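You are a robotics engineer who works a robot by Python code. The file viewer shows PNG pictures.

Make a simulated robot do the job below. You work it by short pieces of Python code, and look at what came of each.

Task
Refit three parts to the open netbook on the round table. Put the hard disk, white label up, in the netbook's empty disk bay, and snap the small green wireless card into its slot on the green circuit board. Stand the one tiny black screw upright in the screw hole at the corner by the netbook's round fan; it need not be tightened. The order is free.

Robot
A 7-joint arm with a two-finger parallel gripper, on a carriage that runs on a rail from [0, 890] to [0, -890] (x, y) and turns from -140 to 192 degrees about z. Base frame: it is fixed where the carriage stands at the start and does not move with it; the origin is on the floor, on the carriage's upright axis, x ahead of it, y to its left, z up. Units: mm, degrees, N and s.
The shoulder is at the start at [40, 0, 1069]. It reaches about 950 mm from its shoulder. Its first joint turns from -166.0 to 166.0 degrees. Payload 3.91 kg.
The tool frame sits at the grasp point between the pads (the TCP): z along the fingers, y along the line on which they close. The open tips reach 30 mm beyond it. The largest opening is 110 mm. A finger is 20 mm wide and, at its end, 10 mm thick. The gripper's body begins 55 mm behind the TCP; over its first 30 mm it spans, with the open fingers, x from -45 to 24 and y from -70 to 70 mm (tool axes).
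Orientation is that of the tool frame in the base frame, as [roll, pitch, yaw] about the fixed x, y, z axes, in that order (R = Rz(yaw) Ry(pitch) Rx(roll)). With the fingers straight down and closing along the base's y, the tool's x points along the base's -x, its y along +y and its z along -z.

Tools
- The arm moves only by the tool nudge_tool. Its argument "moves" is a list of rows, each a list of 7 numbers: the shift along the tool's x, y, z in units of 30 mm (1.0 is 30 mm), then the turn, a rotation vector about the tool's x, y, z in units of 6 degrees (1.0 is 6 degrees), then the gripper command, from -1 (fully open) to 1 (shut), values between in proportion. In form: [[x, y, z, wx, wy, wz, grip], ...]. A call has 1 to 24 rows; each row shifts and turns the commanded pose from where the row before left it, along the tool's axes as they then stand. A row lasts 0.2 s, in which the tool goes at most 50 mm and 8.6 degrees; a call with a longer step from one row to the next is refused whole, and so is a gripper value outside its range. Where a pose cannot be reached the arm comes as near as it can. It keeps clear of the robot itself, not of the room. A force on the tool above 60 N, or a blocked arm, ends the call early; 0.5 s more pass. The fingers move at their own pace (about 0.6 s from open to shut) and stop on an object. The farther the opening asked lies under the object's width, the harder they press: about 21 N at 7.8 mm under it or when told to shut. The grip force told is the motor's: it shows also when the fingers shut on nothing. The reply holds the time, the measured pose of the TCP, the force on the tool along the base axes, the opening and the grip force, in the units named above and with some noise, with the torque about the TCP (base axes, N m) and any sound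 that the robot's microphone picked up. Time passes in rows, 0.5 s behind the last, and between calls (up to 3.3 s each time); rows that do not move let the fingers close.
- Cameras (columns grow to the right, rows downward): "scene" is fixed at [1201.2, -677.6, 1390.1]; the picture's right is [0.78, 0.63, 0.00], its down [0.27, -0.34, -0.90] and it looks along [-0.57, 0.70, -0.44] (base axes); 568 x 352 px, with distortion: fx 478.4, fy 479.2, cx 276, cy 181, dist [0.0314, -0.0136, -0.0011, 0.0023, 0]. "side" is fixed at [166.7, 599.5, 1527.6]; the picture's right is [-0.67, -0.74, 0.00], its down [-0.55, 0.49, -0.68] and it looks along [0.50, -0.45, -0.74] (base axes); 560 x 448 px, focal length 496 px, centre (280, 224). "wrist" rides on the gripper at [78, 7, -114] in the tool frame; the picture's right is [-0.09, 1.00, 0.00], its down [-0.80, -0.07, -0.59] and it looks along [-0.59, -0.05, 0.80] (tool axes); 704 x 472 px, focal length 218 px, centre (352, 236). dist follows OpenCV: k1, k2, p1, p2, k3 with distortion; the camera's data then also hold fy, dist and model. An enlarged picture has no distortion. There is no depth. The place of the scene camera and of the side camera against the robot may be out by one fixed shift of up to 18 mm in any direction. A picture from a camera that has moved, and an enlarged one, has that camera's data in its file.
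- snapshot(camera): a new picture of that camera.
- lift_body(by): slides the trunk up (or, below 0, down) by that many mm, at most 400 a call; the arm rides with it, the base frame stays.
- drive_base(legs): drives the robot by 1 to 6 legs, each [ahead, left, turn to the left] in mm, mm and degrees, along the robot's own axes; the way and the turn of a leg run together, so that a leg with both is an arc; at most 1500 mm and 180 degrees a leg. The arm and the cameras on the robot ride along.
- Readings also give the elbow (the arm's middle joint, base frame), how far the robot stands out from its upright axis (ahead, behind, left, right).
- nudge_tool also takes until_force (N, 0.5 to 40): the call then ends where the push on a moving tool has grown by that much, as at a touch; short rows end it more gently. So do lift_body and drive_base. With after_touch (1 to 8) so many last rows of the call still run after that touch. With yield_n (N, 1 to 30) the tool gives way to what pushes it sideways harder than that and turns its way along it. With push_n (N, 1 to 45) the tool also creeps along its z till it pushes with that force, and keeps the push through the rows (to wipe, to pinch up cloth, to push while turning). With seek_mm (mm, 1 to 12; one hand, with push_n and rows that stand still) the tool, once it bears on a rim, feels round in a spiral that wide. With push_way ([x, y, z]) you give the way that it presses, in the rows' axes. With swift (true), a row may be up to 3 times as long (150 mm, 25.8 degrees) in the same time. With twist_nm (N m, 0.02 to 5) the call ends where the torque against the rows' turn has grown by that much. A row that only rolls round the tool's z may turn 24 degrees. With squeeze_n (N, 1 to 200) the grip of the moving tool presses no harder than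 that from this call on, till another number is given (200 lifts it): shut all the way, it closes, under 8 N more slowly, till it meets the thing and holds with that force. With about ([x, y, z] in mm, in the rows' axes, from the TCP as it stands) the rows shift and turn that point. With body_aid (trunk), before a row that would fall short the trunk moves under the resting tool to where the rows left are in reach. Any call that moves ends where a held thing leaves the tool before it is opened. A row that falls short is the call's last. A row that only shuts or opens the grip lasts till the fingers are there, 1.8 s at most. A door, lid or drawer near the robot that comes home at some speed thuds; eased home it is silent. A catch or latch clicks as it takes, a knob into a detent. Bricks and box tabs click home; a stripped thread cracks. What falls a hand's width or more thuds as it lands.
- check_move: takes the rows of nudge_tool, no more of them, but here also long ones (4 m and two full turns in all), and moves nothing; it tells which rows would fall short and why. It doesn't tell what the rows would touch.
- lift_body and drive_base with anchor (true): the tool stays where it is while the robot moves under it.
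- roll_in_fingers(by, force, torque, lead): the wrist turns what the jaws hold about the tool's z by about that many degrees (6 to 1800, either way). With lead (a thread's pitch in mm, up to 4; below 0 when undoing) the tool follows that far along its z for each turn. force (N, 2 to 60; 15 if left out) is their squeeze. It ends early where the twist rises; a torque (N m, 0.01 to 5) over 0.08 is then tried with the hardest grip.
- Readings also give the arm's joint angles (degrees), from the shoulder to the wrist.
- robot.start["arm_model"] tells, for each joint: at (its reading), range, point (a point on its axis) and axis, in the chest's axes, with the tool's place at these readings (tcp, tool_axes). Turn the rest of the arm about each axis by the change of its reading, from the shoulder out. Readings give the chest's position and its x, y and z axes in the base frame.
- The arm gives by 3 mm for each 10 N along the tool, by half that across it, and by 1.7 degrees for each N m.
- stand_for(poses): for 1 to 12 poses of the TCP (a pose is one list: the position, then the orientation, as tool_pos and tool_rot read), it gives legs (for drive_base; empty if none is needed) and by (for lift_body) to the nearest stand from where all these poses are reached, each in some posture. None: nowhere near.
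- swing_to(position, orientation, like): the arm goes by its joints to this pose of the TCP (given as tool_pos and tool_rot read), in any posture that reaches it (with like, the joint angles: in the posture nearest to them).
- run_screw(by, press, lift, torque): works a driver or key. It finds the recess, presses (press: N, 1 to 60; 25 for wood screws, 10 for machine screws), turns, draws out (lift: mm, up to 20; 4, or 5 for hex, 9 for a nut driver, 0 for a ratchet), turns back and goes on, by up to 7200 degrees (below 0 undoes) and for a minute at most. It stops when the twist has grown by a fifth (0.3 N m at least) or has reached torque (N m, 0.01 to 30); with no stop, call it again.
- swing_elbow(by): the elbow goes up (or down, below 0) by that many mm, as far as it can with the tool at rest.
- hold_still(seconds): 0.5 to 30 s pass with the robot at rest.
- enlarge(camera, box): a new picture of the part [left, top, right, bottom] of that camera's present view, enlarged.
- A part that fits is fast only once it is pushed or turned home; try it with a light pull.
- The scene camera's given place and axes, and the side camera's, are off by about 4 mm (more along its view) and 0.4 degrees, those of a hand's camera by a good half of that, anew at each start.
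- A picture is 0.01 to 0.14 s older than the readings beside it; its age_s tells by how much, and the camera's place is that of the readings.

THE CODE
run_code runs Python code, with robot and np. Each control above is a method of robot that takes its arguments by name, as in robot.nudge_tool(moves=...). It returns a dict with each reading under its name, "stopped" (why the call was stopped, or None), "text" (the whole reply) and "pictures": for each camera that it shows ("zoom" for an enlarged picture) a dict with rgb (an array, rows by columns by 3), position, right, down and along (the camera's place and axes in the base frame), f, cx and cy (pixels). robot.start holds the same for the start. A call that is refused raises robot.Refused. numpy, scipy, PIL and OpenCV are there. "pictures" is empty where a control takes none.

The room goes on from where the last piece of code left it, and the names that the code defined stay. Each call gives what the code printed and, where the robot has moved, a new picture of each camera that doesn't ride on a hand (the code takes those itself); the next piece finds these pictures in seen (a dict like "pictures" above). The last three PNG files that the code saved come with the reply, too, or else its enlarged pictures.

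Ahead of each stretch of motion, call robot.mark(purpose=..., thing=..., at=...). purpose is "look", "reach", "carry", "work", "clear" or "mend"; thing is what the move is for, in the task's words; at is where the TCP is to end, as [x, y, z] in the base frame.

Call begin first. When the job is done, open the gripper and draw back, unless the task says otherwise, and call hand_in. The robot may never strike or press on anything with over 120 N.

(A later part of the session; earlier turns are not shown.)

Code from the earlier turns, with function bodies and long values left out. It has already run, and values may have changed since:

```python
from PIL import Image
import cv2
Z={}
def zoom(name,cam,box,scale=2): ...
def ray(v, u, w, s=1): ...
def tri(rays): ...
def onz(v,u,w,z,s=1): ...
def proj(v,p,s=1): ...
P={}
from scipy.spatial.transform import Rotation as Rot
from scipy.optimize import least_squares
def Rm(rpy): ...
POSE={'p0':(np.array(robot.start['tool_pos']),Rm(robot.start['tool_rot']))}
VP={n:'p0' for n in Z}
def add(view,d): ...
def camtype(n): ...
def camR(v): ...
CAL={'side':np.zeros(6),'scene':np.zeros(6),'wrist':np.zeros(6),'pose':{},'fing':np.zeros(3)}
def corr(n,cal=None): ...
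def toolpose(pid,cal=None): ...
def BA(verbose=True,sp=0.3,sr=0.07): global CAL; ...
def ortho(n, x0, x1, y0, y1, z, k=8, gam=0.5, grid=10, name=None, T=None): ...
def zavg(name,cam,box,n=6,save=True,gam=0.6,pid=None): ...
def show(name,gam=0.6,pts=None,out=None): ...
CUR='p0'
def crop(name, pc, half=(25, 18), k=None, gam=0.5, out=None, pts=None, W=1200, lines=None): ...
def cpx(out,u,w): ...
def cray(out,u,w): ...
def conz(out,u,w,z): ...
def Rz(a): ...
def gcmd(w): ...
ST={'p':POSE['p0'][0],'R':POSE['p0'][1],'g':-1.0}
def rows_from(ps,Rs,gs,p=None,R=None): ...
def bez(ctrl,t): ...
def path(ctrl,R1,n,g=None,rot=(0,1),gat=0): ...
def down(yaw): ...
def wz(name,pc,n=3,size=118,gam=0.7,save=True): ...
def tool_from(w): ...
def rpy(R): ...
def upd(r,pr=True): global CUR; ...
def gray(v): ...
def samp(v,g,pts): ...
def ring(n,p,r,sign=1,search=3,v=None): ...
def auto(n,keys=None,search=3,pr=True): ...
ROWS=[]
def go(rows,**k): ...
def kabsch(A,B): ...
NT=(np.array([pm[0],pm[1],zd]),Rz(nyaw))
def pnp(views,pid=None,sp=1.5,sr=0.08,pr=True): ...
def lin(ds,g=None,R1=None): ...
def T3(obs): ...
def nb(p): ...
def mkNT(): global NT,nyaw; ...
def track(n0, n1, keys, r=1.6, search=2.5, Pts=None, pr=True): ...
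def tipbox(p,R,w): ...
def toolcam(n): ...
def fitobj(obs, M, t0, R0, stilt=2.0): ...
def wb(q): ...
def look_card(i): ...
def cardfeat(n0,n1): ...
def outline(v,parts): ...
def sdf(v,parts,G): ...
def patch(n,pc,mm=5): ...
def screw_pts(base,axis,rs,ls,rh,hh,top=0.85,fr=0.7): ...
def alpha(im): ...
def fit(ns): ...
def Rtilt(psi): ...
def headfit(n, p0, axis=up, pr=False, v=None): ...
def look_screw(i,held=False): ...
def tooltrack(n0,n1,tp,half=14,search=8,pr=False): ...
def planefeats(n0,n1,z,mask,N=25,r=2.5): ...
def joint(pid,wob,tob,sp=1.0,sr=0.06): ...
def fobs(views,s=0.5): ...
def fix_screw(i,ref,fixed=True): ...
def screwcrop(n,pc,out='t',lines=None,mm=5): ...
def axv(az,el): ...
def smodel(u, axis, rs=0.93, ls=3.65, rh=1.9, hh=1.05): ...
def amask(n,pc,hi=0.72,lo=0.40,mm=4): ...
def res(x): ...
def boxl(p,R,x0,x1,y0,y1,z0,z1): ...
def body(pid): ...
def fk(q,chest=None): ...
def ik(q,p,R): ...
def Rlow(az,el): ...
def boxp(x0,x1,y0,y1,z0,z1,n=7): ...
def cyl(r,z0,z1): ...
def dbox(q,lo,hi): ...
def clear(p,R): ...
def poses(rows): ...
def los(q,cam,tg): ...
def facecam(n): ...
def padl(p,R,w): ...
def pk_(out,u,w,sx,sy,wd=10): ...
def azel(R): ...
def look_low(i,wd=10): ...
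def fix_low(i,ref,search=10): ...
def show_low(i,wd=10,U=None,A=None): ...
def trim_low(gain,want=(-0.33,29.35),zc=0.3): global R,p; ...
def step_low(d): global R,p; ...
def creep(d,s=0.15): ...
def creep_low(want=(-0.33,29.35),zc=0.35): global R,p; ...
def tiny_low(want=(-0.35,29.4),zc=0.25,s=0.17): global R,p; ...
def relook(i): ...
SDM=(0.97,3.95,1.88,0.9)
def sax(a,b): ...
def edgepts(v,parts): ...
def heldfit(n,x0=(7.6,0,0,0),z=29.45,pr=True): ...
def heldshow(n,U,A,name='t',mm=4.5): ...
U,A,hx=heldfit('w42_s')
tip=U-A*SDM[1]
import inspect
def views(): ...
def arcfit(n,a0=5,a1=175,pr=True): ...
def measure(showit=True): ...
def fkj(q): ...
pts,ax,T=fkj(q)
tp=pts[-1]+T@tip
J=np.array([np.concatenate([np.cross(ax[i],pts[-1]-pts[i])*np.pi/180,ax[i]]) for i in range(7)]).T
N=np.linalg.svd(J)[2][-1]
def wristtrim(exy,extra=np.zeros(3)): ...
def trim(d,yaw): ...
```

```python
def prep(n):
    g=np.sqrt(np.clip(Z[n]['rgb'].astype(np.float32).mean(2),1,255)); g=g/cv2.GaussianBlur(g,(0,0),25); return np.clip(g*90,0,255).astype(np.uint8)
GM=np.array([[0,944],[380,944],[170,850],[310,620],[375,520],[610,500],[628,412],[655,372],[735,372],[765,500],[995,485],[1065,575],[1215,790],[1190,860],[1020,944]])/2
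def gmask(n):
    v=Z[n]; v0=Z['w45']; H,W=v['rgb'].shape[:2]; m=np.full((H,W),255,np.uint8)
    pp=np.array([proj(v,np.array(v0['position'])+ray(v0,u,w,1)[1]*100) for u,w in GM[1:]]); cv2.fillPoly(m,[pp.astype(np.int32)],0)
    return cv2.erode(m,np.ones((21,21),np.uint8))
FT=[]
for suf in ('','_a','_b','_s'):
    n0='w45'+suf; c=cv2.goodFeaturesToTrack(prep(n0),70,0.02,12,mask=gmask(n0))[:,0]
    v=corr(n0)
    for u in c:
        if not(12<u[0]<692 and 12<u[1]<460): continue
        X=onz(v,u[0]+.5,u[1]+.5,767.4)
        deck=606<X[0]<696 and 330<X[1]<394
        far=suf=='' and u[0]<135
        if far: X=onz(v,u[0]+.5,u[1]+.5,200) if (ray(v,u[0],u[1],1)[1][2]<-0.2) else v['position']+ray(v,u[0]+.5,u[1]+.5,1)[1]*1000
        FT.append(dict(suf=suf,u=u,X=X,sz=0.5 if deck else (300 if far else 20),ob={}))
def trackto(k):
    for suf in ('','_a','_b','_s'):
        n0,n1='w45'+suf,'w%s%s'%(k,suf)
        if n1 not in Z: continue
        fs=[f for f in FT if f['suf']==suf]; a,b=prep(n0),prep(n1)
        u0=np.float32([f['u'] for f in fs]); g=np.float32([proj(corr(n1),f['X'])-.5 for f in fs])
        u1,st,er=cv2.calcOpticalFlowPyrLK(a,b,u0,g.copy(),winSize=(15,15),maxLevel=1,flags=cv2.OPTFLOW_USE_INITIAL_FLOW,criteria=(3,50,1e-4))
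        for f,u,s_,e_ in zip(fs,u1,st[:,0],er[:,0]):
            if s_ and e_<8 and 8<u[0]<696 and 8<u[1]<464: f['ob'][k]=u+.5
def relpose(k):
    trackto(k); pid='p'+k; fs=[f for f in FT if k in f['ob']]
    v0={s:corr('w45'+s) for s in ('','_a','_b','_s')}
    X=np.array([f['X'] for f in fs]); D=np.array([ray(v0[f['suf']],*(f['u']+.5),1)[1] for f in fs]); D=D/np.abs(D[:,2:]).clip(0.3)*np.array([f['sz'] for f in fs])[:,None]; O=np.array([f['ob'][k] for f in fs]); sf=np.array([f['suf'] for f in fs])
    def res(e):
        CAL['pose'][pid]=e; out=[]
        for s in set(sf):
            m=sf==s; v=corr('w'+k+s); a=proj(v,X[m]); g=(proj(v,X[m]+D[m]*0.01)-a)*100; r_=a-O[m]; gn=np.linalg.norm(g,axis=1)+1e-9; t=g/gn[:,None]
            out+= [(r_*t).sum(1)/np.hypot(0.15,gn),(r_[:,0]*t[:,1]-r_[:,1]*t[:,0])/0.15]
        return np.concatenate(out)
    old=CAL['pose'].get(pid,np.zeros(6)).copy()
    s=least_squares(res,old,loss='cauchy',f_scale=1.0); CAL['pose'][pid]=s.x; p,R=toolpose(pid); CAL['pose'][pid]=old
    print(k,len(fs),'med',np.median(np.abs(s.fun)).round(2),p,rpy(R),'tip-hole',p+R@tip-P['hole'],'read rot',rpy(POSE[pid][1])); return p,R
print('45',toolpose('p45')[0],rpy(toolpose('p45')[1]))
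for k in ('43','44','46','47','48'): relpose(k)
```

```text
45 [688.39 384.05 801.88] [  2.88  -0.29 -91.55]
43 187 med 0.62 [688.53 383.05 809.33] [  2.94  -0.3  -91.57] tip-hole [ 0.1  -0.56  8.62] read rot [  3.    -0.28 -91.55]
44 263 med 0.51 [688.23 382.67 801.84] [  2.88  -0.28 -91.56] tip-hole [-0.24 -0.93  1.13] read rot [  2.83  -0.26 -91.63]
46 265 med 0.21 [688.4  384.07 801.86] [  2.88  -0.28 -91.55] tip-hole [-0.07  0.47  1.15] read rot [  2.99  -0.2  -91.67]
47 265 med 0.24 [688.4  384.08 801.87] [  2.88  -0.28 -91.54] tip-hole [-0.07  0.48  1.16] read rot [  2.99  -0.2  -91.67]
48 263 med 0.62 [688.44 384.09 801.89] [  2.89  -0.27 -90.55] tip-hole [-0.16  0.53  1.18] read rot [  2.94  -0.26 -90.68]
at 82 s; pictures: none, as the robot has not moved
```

```python
print([n for n in Z if VP.get(n,'p0')[1:].isdigit() and int(VP.get(n,'p0')[1:])>=27])
print(rpy(toolpose('p41')[1]), toolpose('p41'))
```

```text
['w27', 'w27_s', 'w27_h', 'w27_b', 'c27_g', 's27_g', 'w27_a', 's27_n', 'w28', 'w28_s', 'w28_a', 'c28_g', 's28_g', 's28_f', 'w29', 'c29_g', 's29_f', 'w29_a', 'w30', 'c30_g', 's30_f', 'w30_a', 'w31', 'c31_g', 's31_f', 'w31_a', 'w32', 'c32_g', 's32_f', 'w32_a', 'w33', 'c33_g', 's33_f', 'w33_a', 'w34', 'c34_g', 's34_f', 'w34_a', 'w35', 'c35_g', 's35_f', 'w35_a', 'w36', 'c36_g', 's36_f', 'w36_a', 'w37', 'c37_g', 's37_f', 'w37_a', 'w38', 'c38_g', 's38_f', 'w38_a', 'w39', 'c39_g', 's39_f', 'w39_a', 'w40', 'c40_g', 's40_f', 'w40_a', 'w41', 'c41_g', 's41_f', 'w41_a', 'w42', 'w42_s', 'c42_g', 's42_f', 'w43', 'w43_s', 'w43_a', 'c43_g', 's43_g', 'w44', 'w44_s', 'w44_a', 'w44_b', 'w45', 'w45_s', 'w45_a', 'w45_b', 'w46', 'w46_s', 'w46_a', 'w46_b', 'w47', 'w47_s', 'w47_a', 'w47_b', 'w48', 'w48_s', 'w48_a', 'w48_b']
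[  1.13 -74.92 -14.56] (array([617.31, 452.18, 766.22]), array([[-0.25,  0.23,  0.94],
       [ 0.07,  0.97, -0.22],
       [-0.97,  0.01, -0.26]]))
at 82 s; pictures: none, as the robot has not moved
```

```python
zavg('s48_g','side',[140,240,235,316],n=6,save=False); zavg('c48_g','scene',[325,160,420,219],n=6,save=False)
p,R=toolpose('p48'); c=p+R@U
ims=[screwcrop(n,c,mm=20,lines=outline(corr(n),smodel(p+R@U,R@A,*SDM))) for n in ('s48_g','c48_g')]
Image.fromarray(np.hstack(ims)).save('t1.png')
heldshow('s42_f',U,A,'t2',mm=10); heldshow('c42_g',U,A,'t3',mm=10)
import os
os.utime('t1.png')
```

```text
at 82 s; pictures: t2.png, t3.png, t1.png
```

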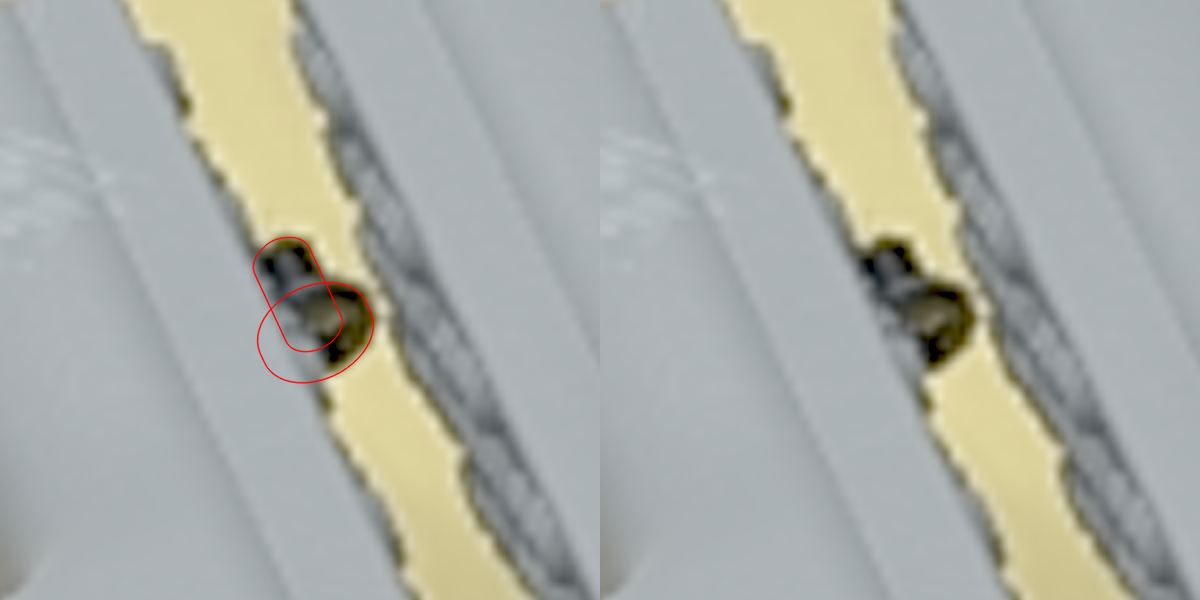

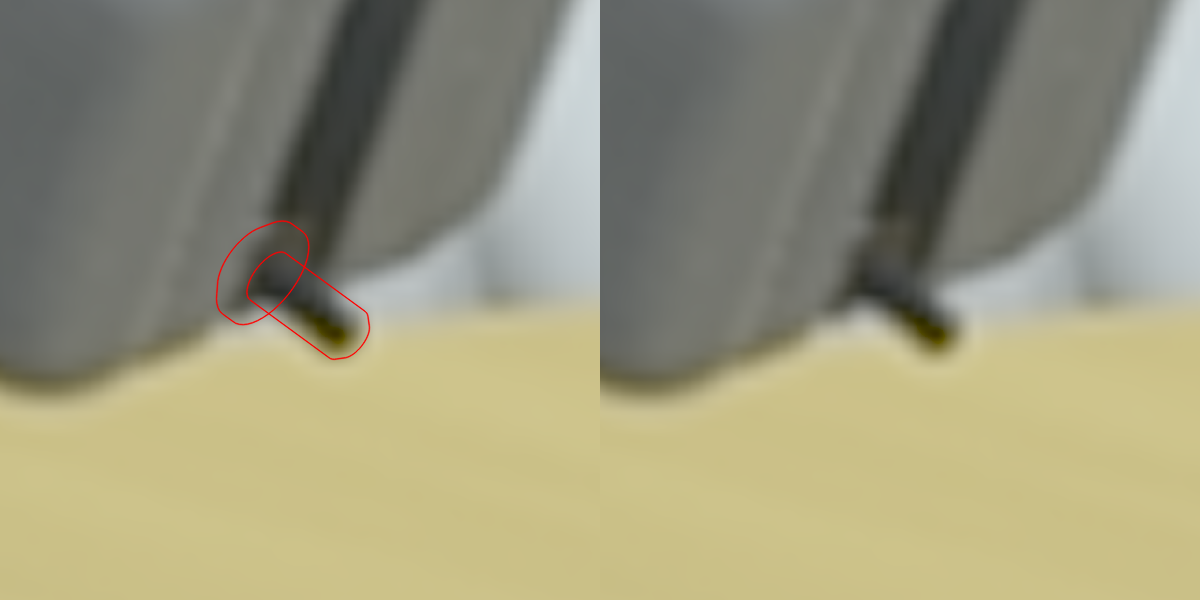

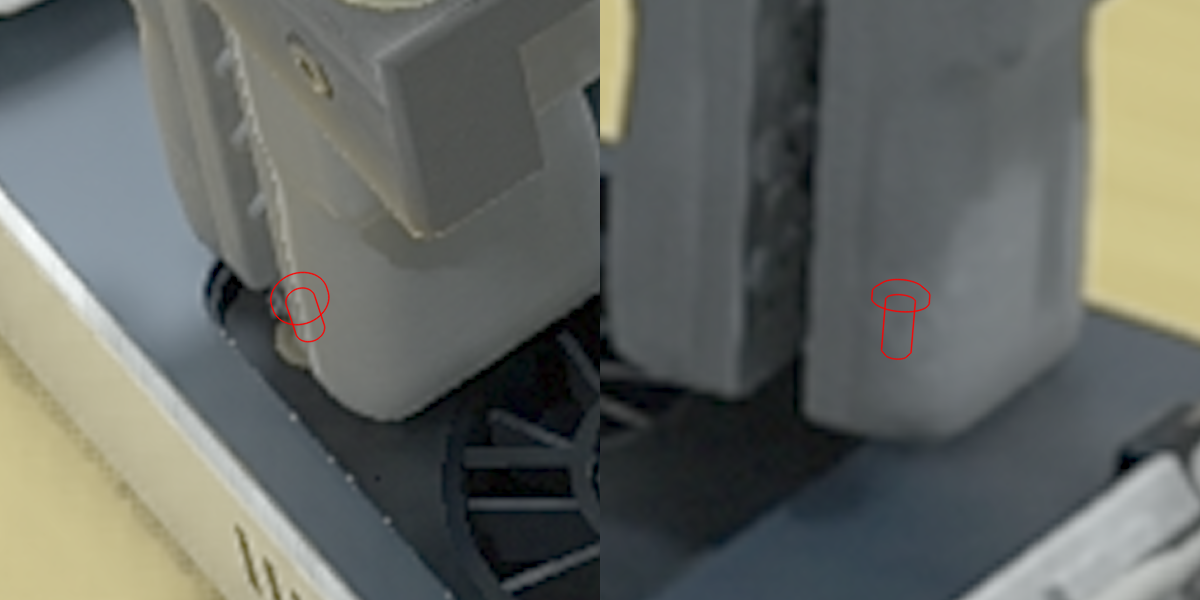

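```python
def sidechk(n,pid,out='t'):
    p,R=toolpose(pid); c=P['hole']+[0,1,2]; v=corr(n); th=np.linspace(0,2*np.pi,50)
    L=outline(v,smodel(p+R@U,R@A,*SDM)); print(type(L),np.shape(L[0]))
    L2=outline(v,[P['hole']+2.75*np.stack([np.cos(th),np.sin(th),0*th],1)])
    return np.hstack([screwcrop(n,c,mm=6,lines=list(L)+list(L2)),screwcrop(n,c,mm=6)])
Image.fromarray(np.vstack([sidechk('s48_g','p48'),sidechk('s43_g','p43')])).save('t.png')
```

```text
<class 'list'> (51, 3)
<class 'list'> (51, 3)
at 82 s; pictures: t.png
```

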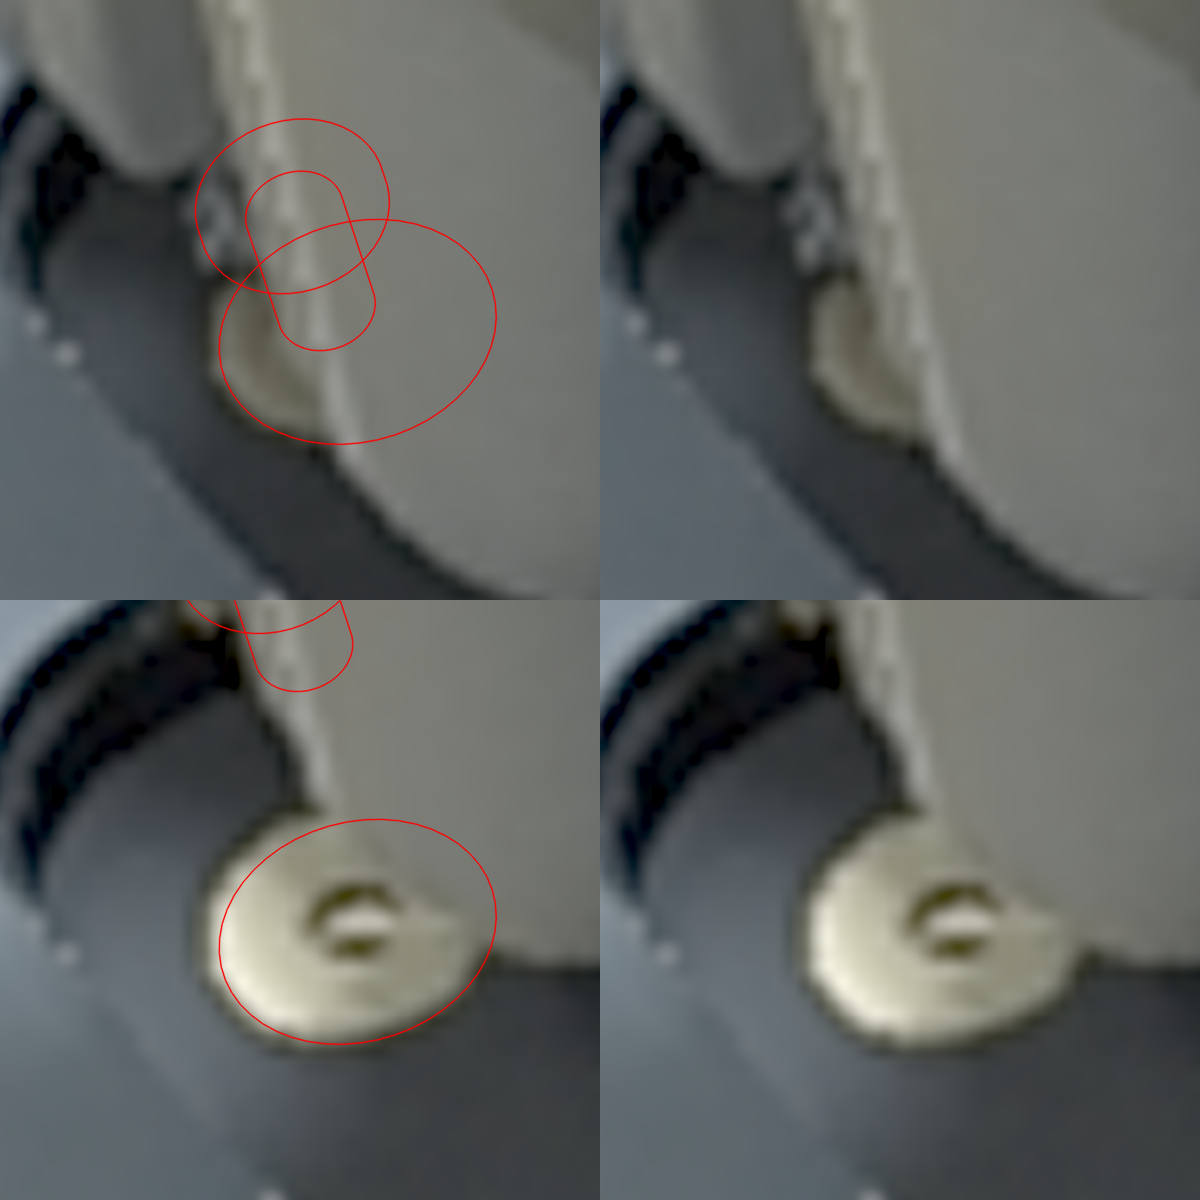

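```python
def trim(d,rv):
    R0=ST['R']; z=[0.0]*6+[ST['g']]
    return [[float(a) for a in list(R0.T@np.array(d)/30)+list(R0.T@np.array(rv)/6)+[ST['g']]],z,z]
r=go(trim([0,0,0],[-1.0,0,-1.5]))
p,R,e=measure(); relpose(CUR[1:]);
```

```text
p49 clock: 82.4 | tool_pos: [688.5, 382.6, 804.2] | tool_rot: [176.8, 1.2, 88.1] | wrist_force: [-0.2, -0.7, 0.7] | mean force: [-0.15, -0.36, 0.02] | wrist_torque: [0.0, 0.0, -0.02] | grip_width: 3.6 | grasp_force: 2.9 | joint angles: [-18.3, 62.5, -21.5, 72.3, 24.0, 46.5, 83.5] | joints allow a turn about the tool's z of: [100.0, -300.0] | trunk travel left (down, up): [-514.0, 76.0]
  from cam [687.77 383.8  802.03] [  3.11  -1.25 -92.  ] stopped: None
arc w49_s [ 0.03 -0.17] 0.303 [683.29 353.5 ] [[683.29 353.5 ]]
pnp p49 7 pts rms 0.22 corr [ 0.37 -0.58 -0.12 -0.04  0.07  0.09] -> [688.14 383.21 801.9 ] [  3.04  -1.3  -91.9 ] sd [0.06 0.08 0.14]
tip - hole [-0.21 -1.    1.07]
49 264 med 0.58 [688.13 383.18 801.96] [  3.06  -1.23 -91.9 ] tip-hole [-0.21 -0.99  1.14] read rot [  3.11  -1.25 -92.  ]
at 82 s; pictures: scene, side, t.png
```

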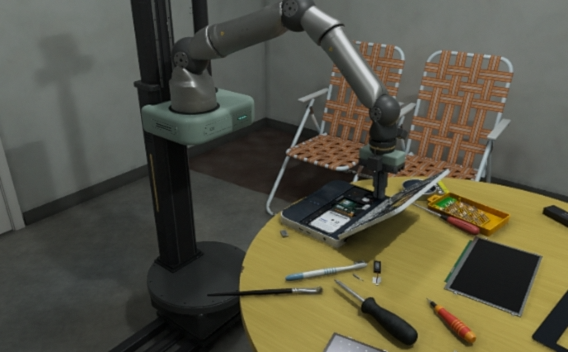

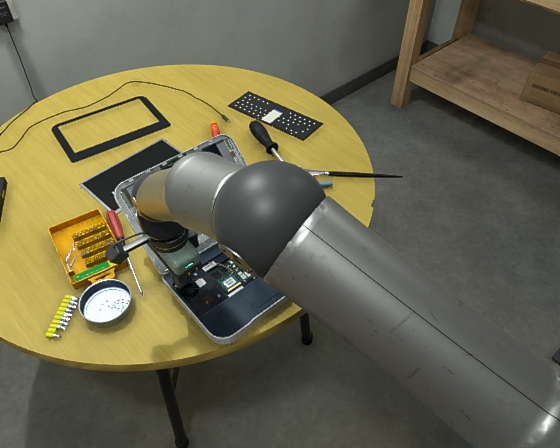

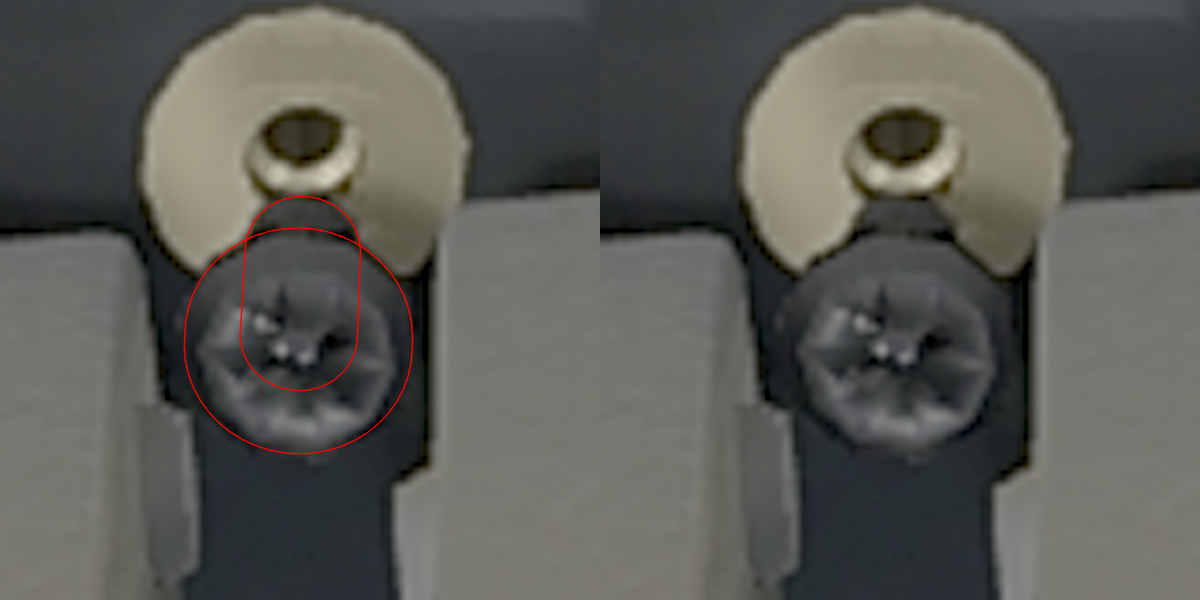

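```python
RP={'p45':toolpose('p45')}
for k in ('43','44','46','47','48','49'): RP['p'+k]=relpose(k)
ks=sorted(RP)
best=[]
for gam in np.arange(0,360,0.5):
  for hz in (0,):
    W=Rot.from_euler('z',-gam,degrees=True).as_matrix(); H=Rot.from_euler('z',hz,degrees=True).as_matrix()
    def rv(R,ref=None):
        v=np.degrees(Rot.from_matrix(W@R@H).as_rotvec())
        if ref is not None and v@ref<0: v=v*(1-360/np.linalg.norm(v))
        return v
    v0=rv(RP['p47'][1]); d=np.array([rv(RP[k][1],v0)-v0 for k in ('p48','p49')])/0.5
    best.append((np.sqrt(((d-d.round())**2).mean()),gam,hz,d.round(2).tolist(),np.linalg.norm(v0)))
for b in sorted(best)[:6]: print(b)
for b in best:
    if b[1]%90==39: print(b)
W=Rot.from_euler('z',-39,degrees=True).as_matrix()
for L in (0,30,55,80,93,100,135,205):
    print(L,[(W@((RP[k][0]-L*RP[k][1][:,2])-(RP['p45'][0]-L*RP['p45'][1][:,2]))).round(2).tolist() for k in ('p44','p48','p49')])
```

```text
43 187 med 0.62 [688.53 383.05 809.33] [  2.94  -0.3  -91.57] tip-hole [ 0.1  -0.56  8.62] read rot [  3.    -0.28 -91.55]
44 263 med 0.51 [688.23 382.67 801.84] [  2.88  -0.28 -91.56] tip-hole [-0.24 -0.93  1.13] read rot [  2.83  -0.26 -91.63]
46 265 med 0.21 [688.4  384.07 801.86] [  2.88  -0.28 -91.55] tip-hole [-0.07  0.47  1.15] read rot [  2.99  -0.2  -91.67]
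47 265 med 0.24 [688.4  384.08 801.87] [  2.88  -0.28 -91.54] tip-hole [-0.07  0.48  1.16] read rot [  2.99  -0.2  -91.67]
48 263 med 0.62 [688.44 384.09 801.89] [  2.89  -0.27 -90.55] tip-hole [-0.16  0.53  1.18] read rot [  2.94  -0.26 -90.68]
49 264 med 0.58 [688.13 383.18 801.96] [  3.06  -1.23 -91.9 ] tip-hole [-0.21 -0.99  1.14] read rot [  3.11  -1.25 -92.  ]
(np.float64(0.06054156873888669), np.float64(127.5), 0, [[0.99, 2.92, 0.08], [-0.08, -1.05, -3.0]], np.float64(177.37332381940806))
(np.float64(0.060631473045451266), np.float64(127.0), 0, [[0.98, 2.92, 0.08], [-0.08, -1.05, -3.0]], np.float64(177.3680074251335))
(np.float64(0.06100968219871773), np.float64(128.0), 0, [[1.0, 2.91, 0.08], [-0.08, -1.06, -3.0]], np.float64(177.37869022486308))
(np.float64(0.06127569802219244), np.float64(126.5), 0, [[0.96, 2.93, 0.08], [-0.09, -1.05, -3.01]], np.float64(177.36274114340415))
(np.float64(0.06202442192624238), np.float64(128.5), 0, [[1.02, 2.91, 0.08], [-0.08, -1.06, -3.0]], np.float64(177.38410653918086))
(np.float64(0.06245589143046037), np.float64(126.0), 0, [[0.95, 2.93, 0.08], [-0.09, -1.05, -3.01]], np.float64(177.35752507463053))
(np.float64(0.34134622562837885), np.float64(39.0), 0, [[-1.29, 2.8, 0.09], [-0.58, -1.39, -2.49]], np.float64(177.26442712384898))
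(np.float64(0.06356083973873591), np.float64(129.0), 0, [[1.03, 2.91, 0.07], [-0.07, -1.06, -3.0]], np.float64(177.3895726590931))
(np.float64(0.23028852261883914), np.float64(219.0), 0, [[2.8, 1.36, 0.02], [-0.28, -1.85, -1.8]], np.float64(179.04391950021582))
(np.float64(0.22719034921891137), np.float64(309.0), 0, [[-2.9, 1.11, 0.05], [0.29, -2.16, -0.58]], np.float64(178.74185947485492))
0 [[-1.0, -0.97, -0.04], [0.06, -0.0, 0.01], [-0.76, -0.51, 0.08]]
30 [[-1.0, -0.97, -0.04], [0.03, -0.02, 0.01], [-0.5, -0.07, 0.07]]
55 [[-1.01, -0.98, -0.04], [0.01, -0.04, 0.01], [-0.28, 0.3, 0.06]]
80 [[-1.01, -0.98, -0.04], [-0.02, -0.06, 0.01], [-0.07, 0.67, 0.05]]
93 [[-1.01, -0.98, -0.04], [-0.03, -0.07, 0.01], [0.04, 0.86, 0.05]]
100 [[-1.01, -0.98, -0.04], [-0.04, -0.08, 0.01], [0.1, 0.96, 0.05]]
135 [[-1.02, -0.98, -0.04], [-0.07, -0.1, 0.01], [0.4, 1.47, 0.03]]
205 [[-1.03, -0.99, -0.04], [-0.13, -0.15, 0.01], [1.0, 2.5, 0.01]]
at 82 s; pictures: none, as the robot has not moved
```

```python
rng=np.random.default_rng(0)
def rvq(Rm,ref):
    v=np.degrees(Rm.as_rotvec()); n=np.linalg.norm(v,axis=-1,keepdims=True); return np.where((v*ref).sum(-1,keepdims=True)<0,v*(1-360/n),v)
def init(n):
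    S={'W':Rot.from_euler('z',-rng.normal(128.5,0.6,(n,1)),degrees=True),'L':rng.uniform(85,108,n)}
    p0,R0=RP['p45']; R0=Rot.from_matrix(R0)
    S['v0']=np.degrees((S['W']*R0).as_rotvec()); S['h0']=S['W'].apply(p0-S['L'][:,None]*R0.apply([0,0,1]))
    S['R']=S['W'].inv()*Rot.from_rotvec(np.radians(S['v0']+rng.uniform(-.25,.25,(n,3))))
    S['p']=S['W'].inv().apply(S['h0']+rng.uniform(-.5,.5,(n,3)))+S['L'][:,None]*S['R'].apply([0,0,1]); return S
def stepS(S,rows,back=False):
    S=dict(S)
    for rw in (rows[::-1] if back else rows):
        rw=np.array(rw,float)
        if not np.any(rw[:6]): continue
        dR=Rot.from_rotvec(np.radians(rw[3:6]*6))
        if back: S['R']=S['R']*dR.inv(); S['p']=S['p']-S['R'].apply(rw[:3]*30)
        else: S['p']=S['p']+S['R'].apply(rw[:3]*30); S['R']=S['R']*dR
    return S
def actual(S):
    v=rvq(S['W']*S['R'],S['v0']); iv=((v-S['v0'])/0.5).round(); Ra=S['W'].inv()*Rot.from_rotvec(np.radians(S['v0']+iv*0.5))
    h=S['W'].apply(S['p']-S['L'][:,None]*S['R'].apply([0,0,1])); ih=(h-S['h0']).round()
    return S['W'].inv().apply(S['h0']+ih)+S['L'][:,None]*Ra.apply([0,0,1]),Ra,ih,iv
def okS(S,pid,tp=0.16,tr=0.1):
    pa,Ra,_,_=actual(S); return (np.linalg.norm(pa-RP[pid][0],axis=1)<tp)&(np.degrees((Ra*Rot.from_matrix(RP[pid][1]).inv()).magnitude())<tr)
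sel=lambda S,m:{k:v[m] for k,v in S.items()}
RW={b:rows for a,b,rows,kw in ROWS}
def filt(n=1500000):
    S=init(n); m=okS(stepS(S,RW['p45'],True),'p44'); S=sel(S,m); print('p44',m.mean())
    for pid in sorted(k for k in RP if k>'p45'):
        S=stepS(S,RW[pid]); m=okS(S,pid); print(pid,m.mean(),m.sum())
        if not m.any(): break
        S=sel(S,m)
    return S
S=filt(); print(S['L'].mean(),S['L'].std(),S['p'].mean(0),S['p'].std(0),rpy(S['R'].mean().as_matrix()))
W=Rot.from_euler('z',-128.5,degrees=True).as_matrix(); print(W@((RP['p43'][0]-95*RP['p43'][1][:,2])-(RP['p45'][0]-95*RP['p45'][1][:,2])))
```

```text
p44 0.200222
p46 0.15016997799109655 45101
p47 0.0 0
96.4575531786758 6.639844073868148 [688.51 383.33 801.99] [0.25 0.18 0.23] [  2.91  -0.43 -91.16]
[-0.8   0.57  7.45]
at 82 s; pictures: none, as the robot has not moved
```

```python
def quant(x,last,mode,h,nrm):
    d=x-last
    a=last+np.trunc(d); c=np.where(np.abs(d)>h[:,None],x.round(),last); b=np.where((nrm>h)[:,None],x.round(),last)
    return np.where((mode==0)[:,None],a,np.where((mode==1)[:,None],b,c))
def aimq(S):
    v=(rvq(S['W']*S['R'],S['v0'])-S['v0'])/0.5; h=S['W'].apply(S['p']-S['L'][:,None]*S['R'].apply([0,0,1]))-S['h0']; return h,v
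def actual(S):
    Ra=S['W'].inv()*Rot.from_rotvec(np.radians(S['v0']+S['iv']*0.5))
    return S['W'].inv().apply(S['h0']+S['ih'])+S['L'][:,None]*Ra.apply([0,0,1]),Ra,S['ih'],S['iv']
def runS(S,rows):
    for rw in rows:
        rw=np.array(rw,float)
        if not np.any(rw[:6]): continue
        S0=S
        for f in (0.5,1):
            T_=stepS(S0,[rw*f]); h,v=aimq(T_); Ra=actual(S)[1]
            T_['ih']=quant(h,S['ih'],S['m'],S['h'],np.linalg.norm(h-S['ih'],axis=1)); T_['iv']=quant(v,S['iv'],S['m'],S['h'],np.where(S['ang'],np.degrees((Ra*T_['R'].inv()).magnitude())/0.5,np.linalg.norm(v-S['iv'],axis=1))); S=T_
    return S
def init(n,base=None):
    if base is None:
        S={'W':Rot.from_euler('z',-rng.normal(128.5,0.6,(n,1)),degrees=True),'m':rng.integers(0,3,n),'h':np.where(rng.random(n)<0.5,1.0,rng.uniform(0.5,1,n)),'ang':rng.random(n)<0.5,'pv':rng.uniform(-1,1,(n,3))}
    else: S={k:base[k][rng.integers(0,len(base['m']),1)*0+idx] for idx in [rng.integers(0,len(base['m']),n)] for k in ('W','m','h','ang','pv')}
    S['L']=rng.uniform(80,112,n); p0,R0=RP['p44']; R0=Rot.from_matrix(R0)
    S['v0']=np.degrees((S['W']*R0).as_rotvec()); S['h0']=S['W'].apply(p0-S['L'][:,None]*R0.apply([0,0,1]))
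    S['R']=S['W'].inv()*Rot.from_rotvec(np.radians(S['v0']+S['pv']*0.5))
    S['p']=S['W'].inv().apply(S['h0']+rng.uniform(-1,1,(n,3)))+S['L'][:,None]*S['R'].apply([0,0,1]); S['ih']=np.zeros((n,3)); S['iv']=np.zeros((n,3)); return S
def filt(n=400000):
    S=None
    for tp_ in (99,0.16):
        S=init(n,S); S=runS(S,[[1e-9,0,0,0,0,0,0]]); S=sel(S,okS(S,'p44',tp_))
        for pid in sorted(k for k in RP if k>'p44'):
            S=runS(S,RW[pid]); m=okS(S,pid,tp_); print(pid,round(m.mean(),3),np.bincount(S['m'][m],minlength=3))
            S=sel(S,m)
    return S
S=filt(); h_,v_=aimq(S)
print(S['L'].mean(),S['L'].std())
for m in range(3):
    k=S['m']==m
    if k.any(): print(m,(h_-S['ih'])[k].mean(0),h_[k].std(0),(v_-S['iv'])[k].mean(0),v_[k].std(0),S['h'][k].mean())
```

```text
p45 1.0 [133410  71587  97611]
p46 1.0 [133410  71587  97611]
p47 0.262 [35557 20876 22821]
p48 0.255 [7398 4965 7827]
p49 0.127 [   1 2416  148]
p45 0.119 [    8 20474  1048]
p46 0.927 [    8 18894  1048]
p47 0.999 [    8 18875  1046]
p48 0.999 [    8 18862  1046]
p49 0.0 [0 0 0]
code93:36: RuntimeWarning: Mean of empty slice.
  print(S['L'].mean(),S['L'].std())
numpy/_core/_methods.py:144: RuntimeWarning: invalid value encountered in scalar divide
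  ret = ret.dtype.type(ret / rcount)
numpy/_core/_methods.py:222: RuntimeWarning: Degrees of freedom <= 0 for slice
  ret = _var(a, axis=axis, dtype=dtype, out=out, ddof=ddof,
numpy/_core/_methods.py:180: RuntimeWarning: invalid value encountered in divide
  arrmean = um.true_divide(arrmean, div, out=arrmean,
numpy/_core/_methods.py:214: RuntimeWarning: invalid value encountered in scalar divide
  ret = ret.dtype.type(ret / rcount)
nan nan
at 82 s; pictures: none, as the robot has not moved
```

```python
src=inspect.getsource(init).replace('rng.uniform(80,112,n)','rng.uniform(-34,-24,n)'); exec(src)
S=filt(); h_,v_=aimq(S)
print(S['L'].mean(),S['L'].std())
for m in range(3):
    k=S['m']==m
    if k.any(): print(m,(h_-S['ih'])[k].mean(0),h_[k].std(0),(v_-S['iv'])[k].mean(0),v_[k].std(0),S['h'][k].mean())
gx,gy=np.meshgrid(np.linspace(-10,10,5),np.r_[np.linspace(-14.5,-1.9,30),np.linspace(1.9,14.5,127)]); FB=np.stack([gx.ravel(),gy.ravel(),30.2+0*gx.ravel()],1)
def rimclear(p,R):
    q=(p+FB@R.T-P['hole'])@NT[1]; over=(q[:,0]>6.8)|(q[:,1]>5.8); return (q[:,2]-np.where(over,4.55,0)).min()
for k in ('p44','p45','p48','p49'): print(k,rimclear(*RP[k]).round(2))
At=sax(-2.2,-0.3); tipE=np.array([7.76,0.02,33.4])
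Wr=Rot.from_euler('z',-128.5,degrees=True); p0,R0=RP['p49']; v0=np.degrees((Wr*Rot.from_matrix(R0)).as_rotvec()); h0=Wr.apply(np.mean([RP[k][0]+30*RP[k][1][:,2] for k in ('p44','p49')],0))
IV=np.array(np.meshgrid(np.arange(-25,26),np.arange(-50,51),np.arange(-8,16))).reshape(3,-1).T
RR=(Wr.inv()*Rot.from_rotvec(np.radians(v0+IV*0.5))); E=RR.as_euler('xyz',degrees=True); tilt=np.degrees(np.arccos(RR.apply(At)[:,2])); m=tilt<5.5; IV,RR,tilt=IV[m],RR[m],tilt[m]
C=[]
for a in range(-3,4):
  for b in range(-3,4):
    pp=Wr.inv().apply(h0+[a,b,0])-30*RR.apply([0,0,1]); e=pp+RR.apply(tipE)-P['hole']
    for i in np.where(np.linalg.norm(e[:,:2],axis=1)<0.25)[0]:
        c=rimclear(pp[i],RR[i].as_matrix())
        if c>0.02: C.append((np.linalg.norm(e[i,:2])+0.02*tilt[i],(a,b),IV[i],e[i],tilt[i],c,pp[i],RR[i].as_matrix()))
C.sort(key=lambda c:c[0]); seen_={}
for c in C:
    seen_[c[1]]=seen_.get(c[1],0)+1
    if seen_[c[1]]<=6: print(c[1],c[2],'e',c[3].round(2),'tilt',c[4].round(1),'clear',c[5].round(2),rpy(c[7]))
```

```text
p45 1.0 [133575  71713  97512]
p46 1.0 [133575  71713  97512]
p47 0.262 [35439 20992 22780]
p48 0.258 [7514 5035 7876]
p49 0.125 [   0 2437  115]
p45 0.12 [    0 20564   806]
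p46 0.926 [    0 18976   806]
p47 0.73 [    0 13688   753]
p48 1.0 [    0 13687   753]
p49 0.241 [   0 3479    1]
-30.100080193311 2.420692004020029
1 [ 0.05 -0.29  0.06] [0.11 0.13 0.23] [-0.01 -0.21 -0.01] [0.24 0.22 0.26] 0.9895304051100415
2 [-0.03 -0.31 -0.41] [0. 0. 0.] [ 0.2  -0.49 -0.13] [0. 0. 0.] 0.689765438646483
p44 0.12
p45 0.15
p48 0.18
p49 0.11
(1, 0) [-13 -12  11] e [0.01 0.01 1.75] tilt 5.2 clear 0.05 [  5.31   3.7  -96.89]
(1, 0) [-11 -14  10] e [-0.   -0.03  1.63] tilt 4.0 clear 0.03 [  4.22   2.9  -97.31]
(1, 0) [-12 -13  10] e [ 0.01 -0.02  1.67] tilt 4.6 clear 0.08 [  4.83   3.15 -97.11]
(1, 0) [-13 -12  10] e [ 0.01 -0.01  1.71] tilt 5.3 clear 0.12 [  5.44   3.4  -96.9 ]
(1, 0) [-12 -12  10] e [-0.03 -0.01  1.68] tilt 4.8 clear 0.09 [  5.02   3.21 -96.79]
(1, 0) [-13 -11  10] e [-0.02 -0.    1.72] tilt 5.5 clear 0.14 [  5.62   3.46 -96.59]
(0, -1) [-1 17  8] e [-0.   -0.13  1.52] tilt 5.0 clear 0.04 [  5.33   2.08 -86.64]
(0, -1) [-1 16  8] e [ 0.03 -0.14  1.52] tilt 4.9 clear 0.03 [  5.18   2.05 -86.95]
(0, -1) [-2 17  8] e [ 0.04 -0.12  1.55] tilt 5.5 clear 0.06 [  5.78   2.23 -86.72]
(0, -1) [ 0 17  8] e [-0.04 -0.14  1.5 ] tilt 4.6 clear 0.02 [  4.87   1.93 -86.55]
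(0, -1) [-1 18  8] e [-0.04 -0.13  1.53] tilt 5.2 clear 0.04 [  5.48   2.11 -86.32]
(0, -1) [-1 15  8] e [ 0.07 -0.14  1.51] tilt 4.7 clear 0.03 [  5.03   2.02 -87.27]
(2, 1) [-25 -40  12] e [-0.1  -0.14  1.81] tilt 4.5 clear 0.08 [   4.31    4.17 -106.94]
(2, 1) [-25 -39  13] e [-0.13 -0.11  1.86] tilt 4.7 clear 0.02 [   4.37    4.56 -106.63]
(2, 1) [-25 -39  12] e [-0.12 -0.12  1.82] tilt 4.7 clear 0.11 [   4.53    4.27 -106.63]
(2, 1) [-25 -40  11] e [-0.09 -0.15  1.77] tilt 4.5 clear 0.17 [   4.47    3.89 -106.94]
(2, 1) [-24 -40  12] e [-0.14 -0.14  1.78] tilt 4.0 clear 0.03 [   3.93    3.96 -106.8 ]
(2, 1) [-25 -39  11] e [-0.12 -0.14  1.78] tilt 4.7 clear 0.19 [   4.69    3.98 -106.64]
(0, -2) [ 9 33 -2] e [-0.07  0.18  0.96] tilt 5.4 clear 0.02 [  3.7   -2.   -80.87]
(0, -2) [ 9 31 -1] e [-0.01  0.21  1.  ] tilt 5.0 clear 0.02 [  3.39  -1.72 -81.49]
(0, -2) [ 9 32 -1] e [-0.04  0.21  1.  ] tilt 5.1 clear 0.05 [  3.51  -1.7  -81.17]
(0, -2) [ 8 31 -2] e [0.04 0.2  0.97] tilt 5.5 clear 0.06 [  3.93  -1.92 -81.58]
(0, -2) [ 9 34 -2] e [-0.1   0.18  0.97] tilt 5.5 clear 0.05 [  3.82  -1.98 -80.56]
(0, -2) [ 9 33 -1] e [-0.08  0.2   1.  ] tilt 5.1 clear 0.07 [  3.63  -1.68 -80.86]
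at 82 s; pictures: none, as the robot has not moved
```

```python
cand=[c for c in C if c[1]==(1,0) and c[5]>0.06]
c=min(cand,key=lambda c: np.hypot(c[3][0]-0.03,0)+0.03*abs(rpy(c[7])[1]-1.8)+0.03*c[4]); print(c[2],c[3],c[4],c[5],rpy(c[7]))
Rc=S['R'].mean().as_matrix(); pc=S['p'].mean(0); hc=pc+30*Rc[:,2]; ht=hc+Wr.inv().apply([1.2,0.27,0]); Rt=c[7]
dr=Rot.from_matrix(Rc.T@Rt).as_rotvec(); fs=[0.5,1,1,1]
Rs=[Rc@Rot.from_rotvec(dr*f).as_matrix() for f in fs]; ps=[hc+(ht-hc)*f-30*Q[:,2] for f,Q in zip(fs,Rs)]
rows=rows_from(ps,Rs,[ST['g']]*4,p=pc,R=Rc); rows[2]=rows[3]=[0.0]*6+[ST['g']]
T_=runS(S,rows); pa,Ra,ih,iv=actual(T_); e=pa+Ra.apply(tipE)-P['hole']; print(e.mean(0),e.std(0),(np.linalg.norm(e[:,:2],axis=1)<0.25).mean())
if (np.linalg.norm(e[:,:2],axis=1)<0.25).mean()>0.8:
    r=go(rows); p,R,e=measure(); RP[CUR]=relpose(CUR[1:])
```

```text
[ -8 -19   7] [ 0.04 -0.14  1.38] 2.386245932325235 0.06911952723801296 [  2.42   1.1  -98.5 ]
[ 0.06 -0.15  1.31] [0.06 0.09 0.04] 0.9899425287356322
p50 clock: 83.3 | tool_pos: [687.5, 383.2, 802.5] | tool_rot: [177.5, -1.3, 81.6] | wrist_force: [-0.4, 0.3, 0.5] | mean force: [-0.37, -0.05, 0.09] | wrist_torque: [-0.03, 0.0, 0.01] | grip_width: 3.6 | grasp_force: 2.7 | joint angles: [-17.4, 62.5, -21.3, 72.2, 26.7, 47.3, 87.4] | joints allow a turn about the tool's z of: [100.0, -310.0] | trunk travel left (down, up): [-514.0, 76.0]
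  from cam [686.91 381.74 803.55] [  2.49   1.32 -98.45] stopped: None
arc w50_s [-0.03 -0.19] 0.326 [683.51 361.1 ] [[683.51 361.1 ]]
pnp p50 7 pts rms 0.29 corr [ 0.65  0.94 -1.4  -0.04  0.07  0.09] -> [687.55 382.68 802.15] [  2.43   1.27 -98.37] sd [0.06 0.08 0.15]
tip - hole [-0.16 -0.27  1.64]
50 178 med 1.36 [687.53 382.64 802.2 ] [  2.39   1.35 -98.37] tip-hole [-0.2  -0.26  1.71] read rot [  2.49   1.32 -98.45]
at 83 s; pictures: scene, side, t.png
```

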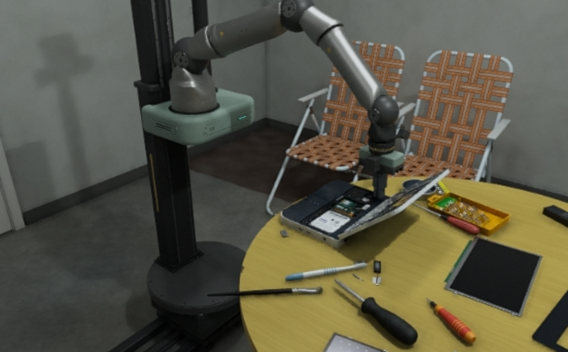

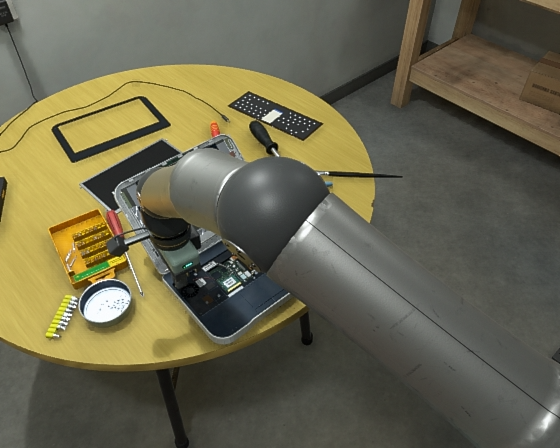

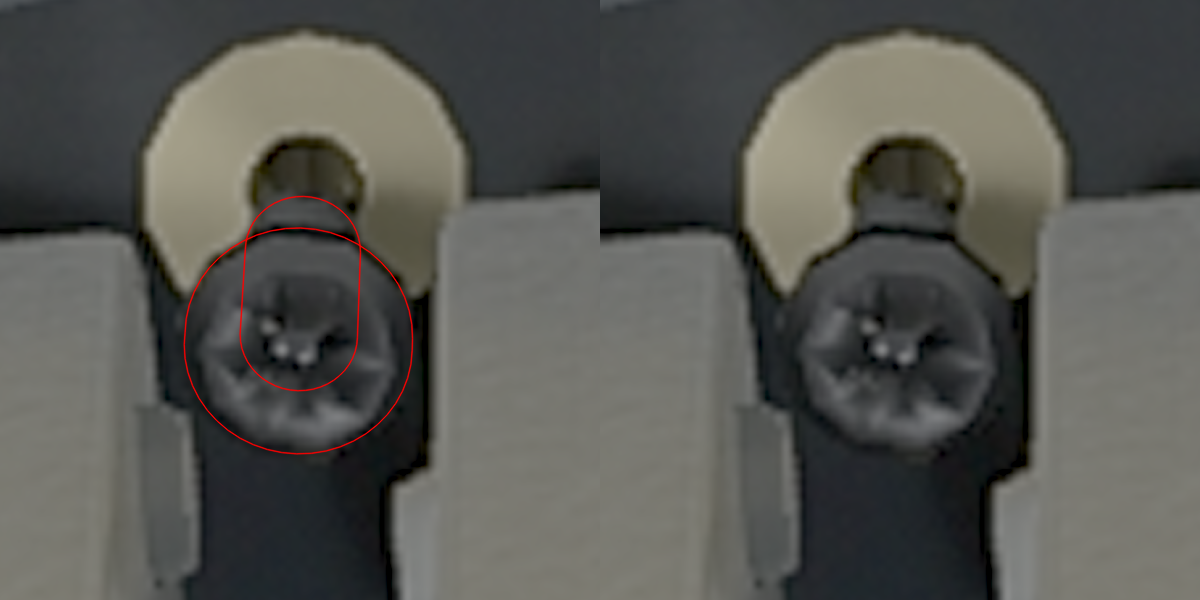

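```python
def measure2():
    k=views(); vs=['w%s_a'%k,'w%s_s'%k,'w%s_b'%k]
    auto(vs[0],['b2','b3','b4'],pr=False); auto(vs[2],['b2','b3','b4'],pr=False); pnp(vs,pr=False)
    add(vs[1],{'hole':tuple(arcfit(vs[1],-5,170,pr=False))}); return fin(k)
def fin(k):
    vs=[n for n in ['w%s_a'%k,'w%s_s'%k,'w%s_b'%k] if n in Z]
    p,R=pnp(vs,pid='p'+k,sr=0.25,pr=False); uv=arcfit('w%s_s'%k,10,165,pr=False); hc=onz(corr('w%s_s'%k),uv[0],uv[1],P['hole'][2],2)
    print(k,'tip-ring',(p+R@tipE-hc).round(2),'head-ring',(p+R@U-hc).round(2),'res',(hc-P['hole']).round(2),'tips pt',(p+30*R[:,2]).round(2),rpy(R),'clear',rimclear(p,R).round(2),uv); return p,R
keep=CAL['pose']['p45'].copy()
for k in range(43,51): fin(str(k))
CAL['pose']['p45']=keep
p,R=measure2()
zavg('s50_g','side',[140,240,235,316],n=8,save=False)
Image.fromarray(np.vstack([sidechk('s50_g','p50'),sidechk('s48_g','p48')])).save('t1.png'); heldshow('w50_s',U,A,'t2',mm=4)
```

```text
43 tip-ring [ 0.09 -0.41  8.76] head-ring [-0.09 -0.21 12.7 ] res [ 0.   -0.03  0.  ] tips pt [690.07 382.96 779.51] [  2.97  -0.31 -91.51] clear 7.74 [675.63 311.32]
44 tip-ring [-0.25 -0.94  0.89] head-ring [-0.42 -0.74  4.84] res [ 0.01 -0.01  0.  ] tips pt [689.74 382.44 771.66] [  2.73  -0.35 -91.58] clear -0.13 [684.18 354.7 ]
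45 tip-ring [-0.09  0.41  0.89] head-ring [-0.25  0.61  4.84] res [-0.   -0.02  0.  ] tips pt [689.89 383.78 771.66] [  2.72  -0.36 -91.59] clear -0.14 [684.34 375.13]
46 tip-ring [-0.08  0.56  1.16] head-ring [-0.25  0.76  5.11] res [ 0.   -0.02  0.  ] tips pt [689.91 383.93 771.92] [  2.86  -0.31 -91.54] clear 0.15 [684.29 375.53]
47 tip-ring [-0.08  0.45  0.92] head-ring [-0.25  0.66  4.86] res [ 0.   -0.01  0.  ] tips pt [689.9  383.83 771.68] [  2.75  -0.34 -91.57] clear -0.11 [684.37 375.66]
48 tip-ring [-0.18  0.6   1.17] head-ring [-0.35  0.8   5.11] res [ 0. -0.  0.] tips pt [689.94 383.99 771.93] [  2.89  -0.36 -90.53] clear 0.17 [685.79 375.97]
49 tip-ring [-0.22 -1.    0.92] head-ring [-0.39 -0.73  4.86] res [-0.   -0.01  0.  ] tips pt [689.7  382.44 771.82] [  2.96  -1.34 -91.92] clear -0.11 [683.29 353.63]
50 tip-ring [-0.16 -0.3   1.43] head-ring [-0.29 -0.19  5.38] res [-0.01 -0.01  0.  ] tips pt [688.9  383.09 771.98] [  2.32   1.22 -98.39] clear 0.08 [683.41 361.16]
50 tip-ring [-0.16 -0.29  1.44] head-ring [-0.29 -0.19  5.39] res [-0.01 -0.01  0.  ] tips pt [688.91 383.09 771.99] [  2.31   1.22 -98.4 ] clear 0.08 [683.41 361.16]
<class 'list'> (51, 3)
<class 'list'> (51, 3)
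at 83 s; pictures: t.png, t1.png, t2.png
```

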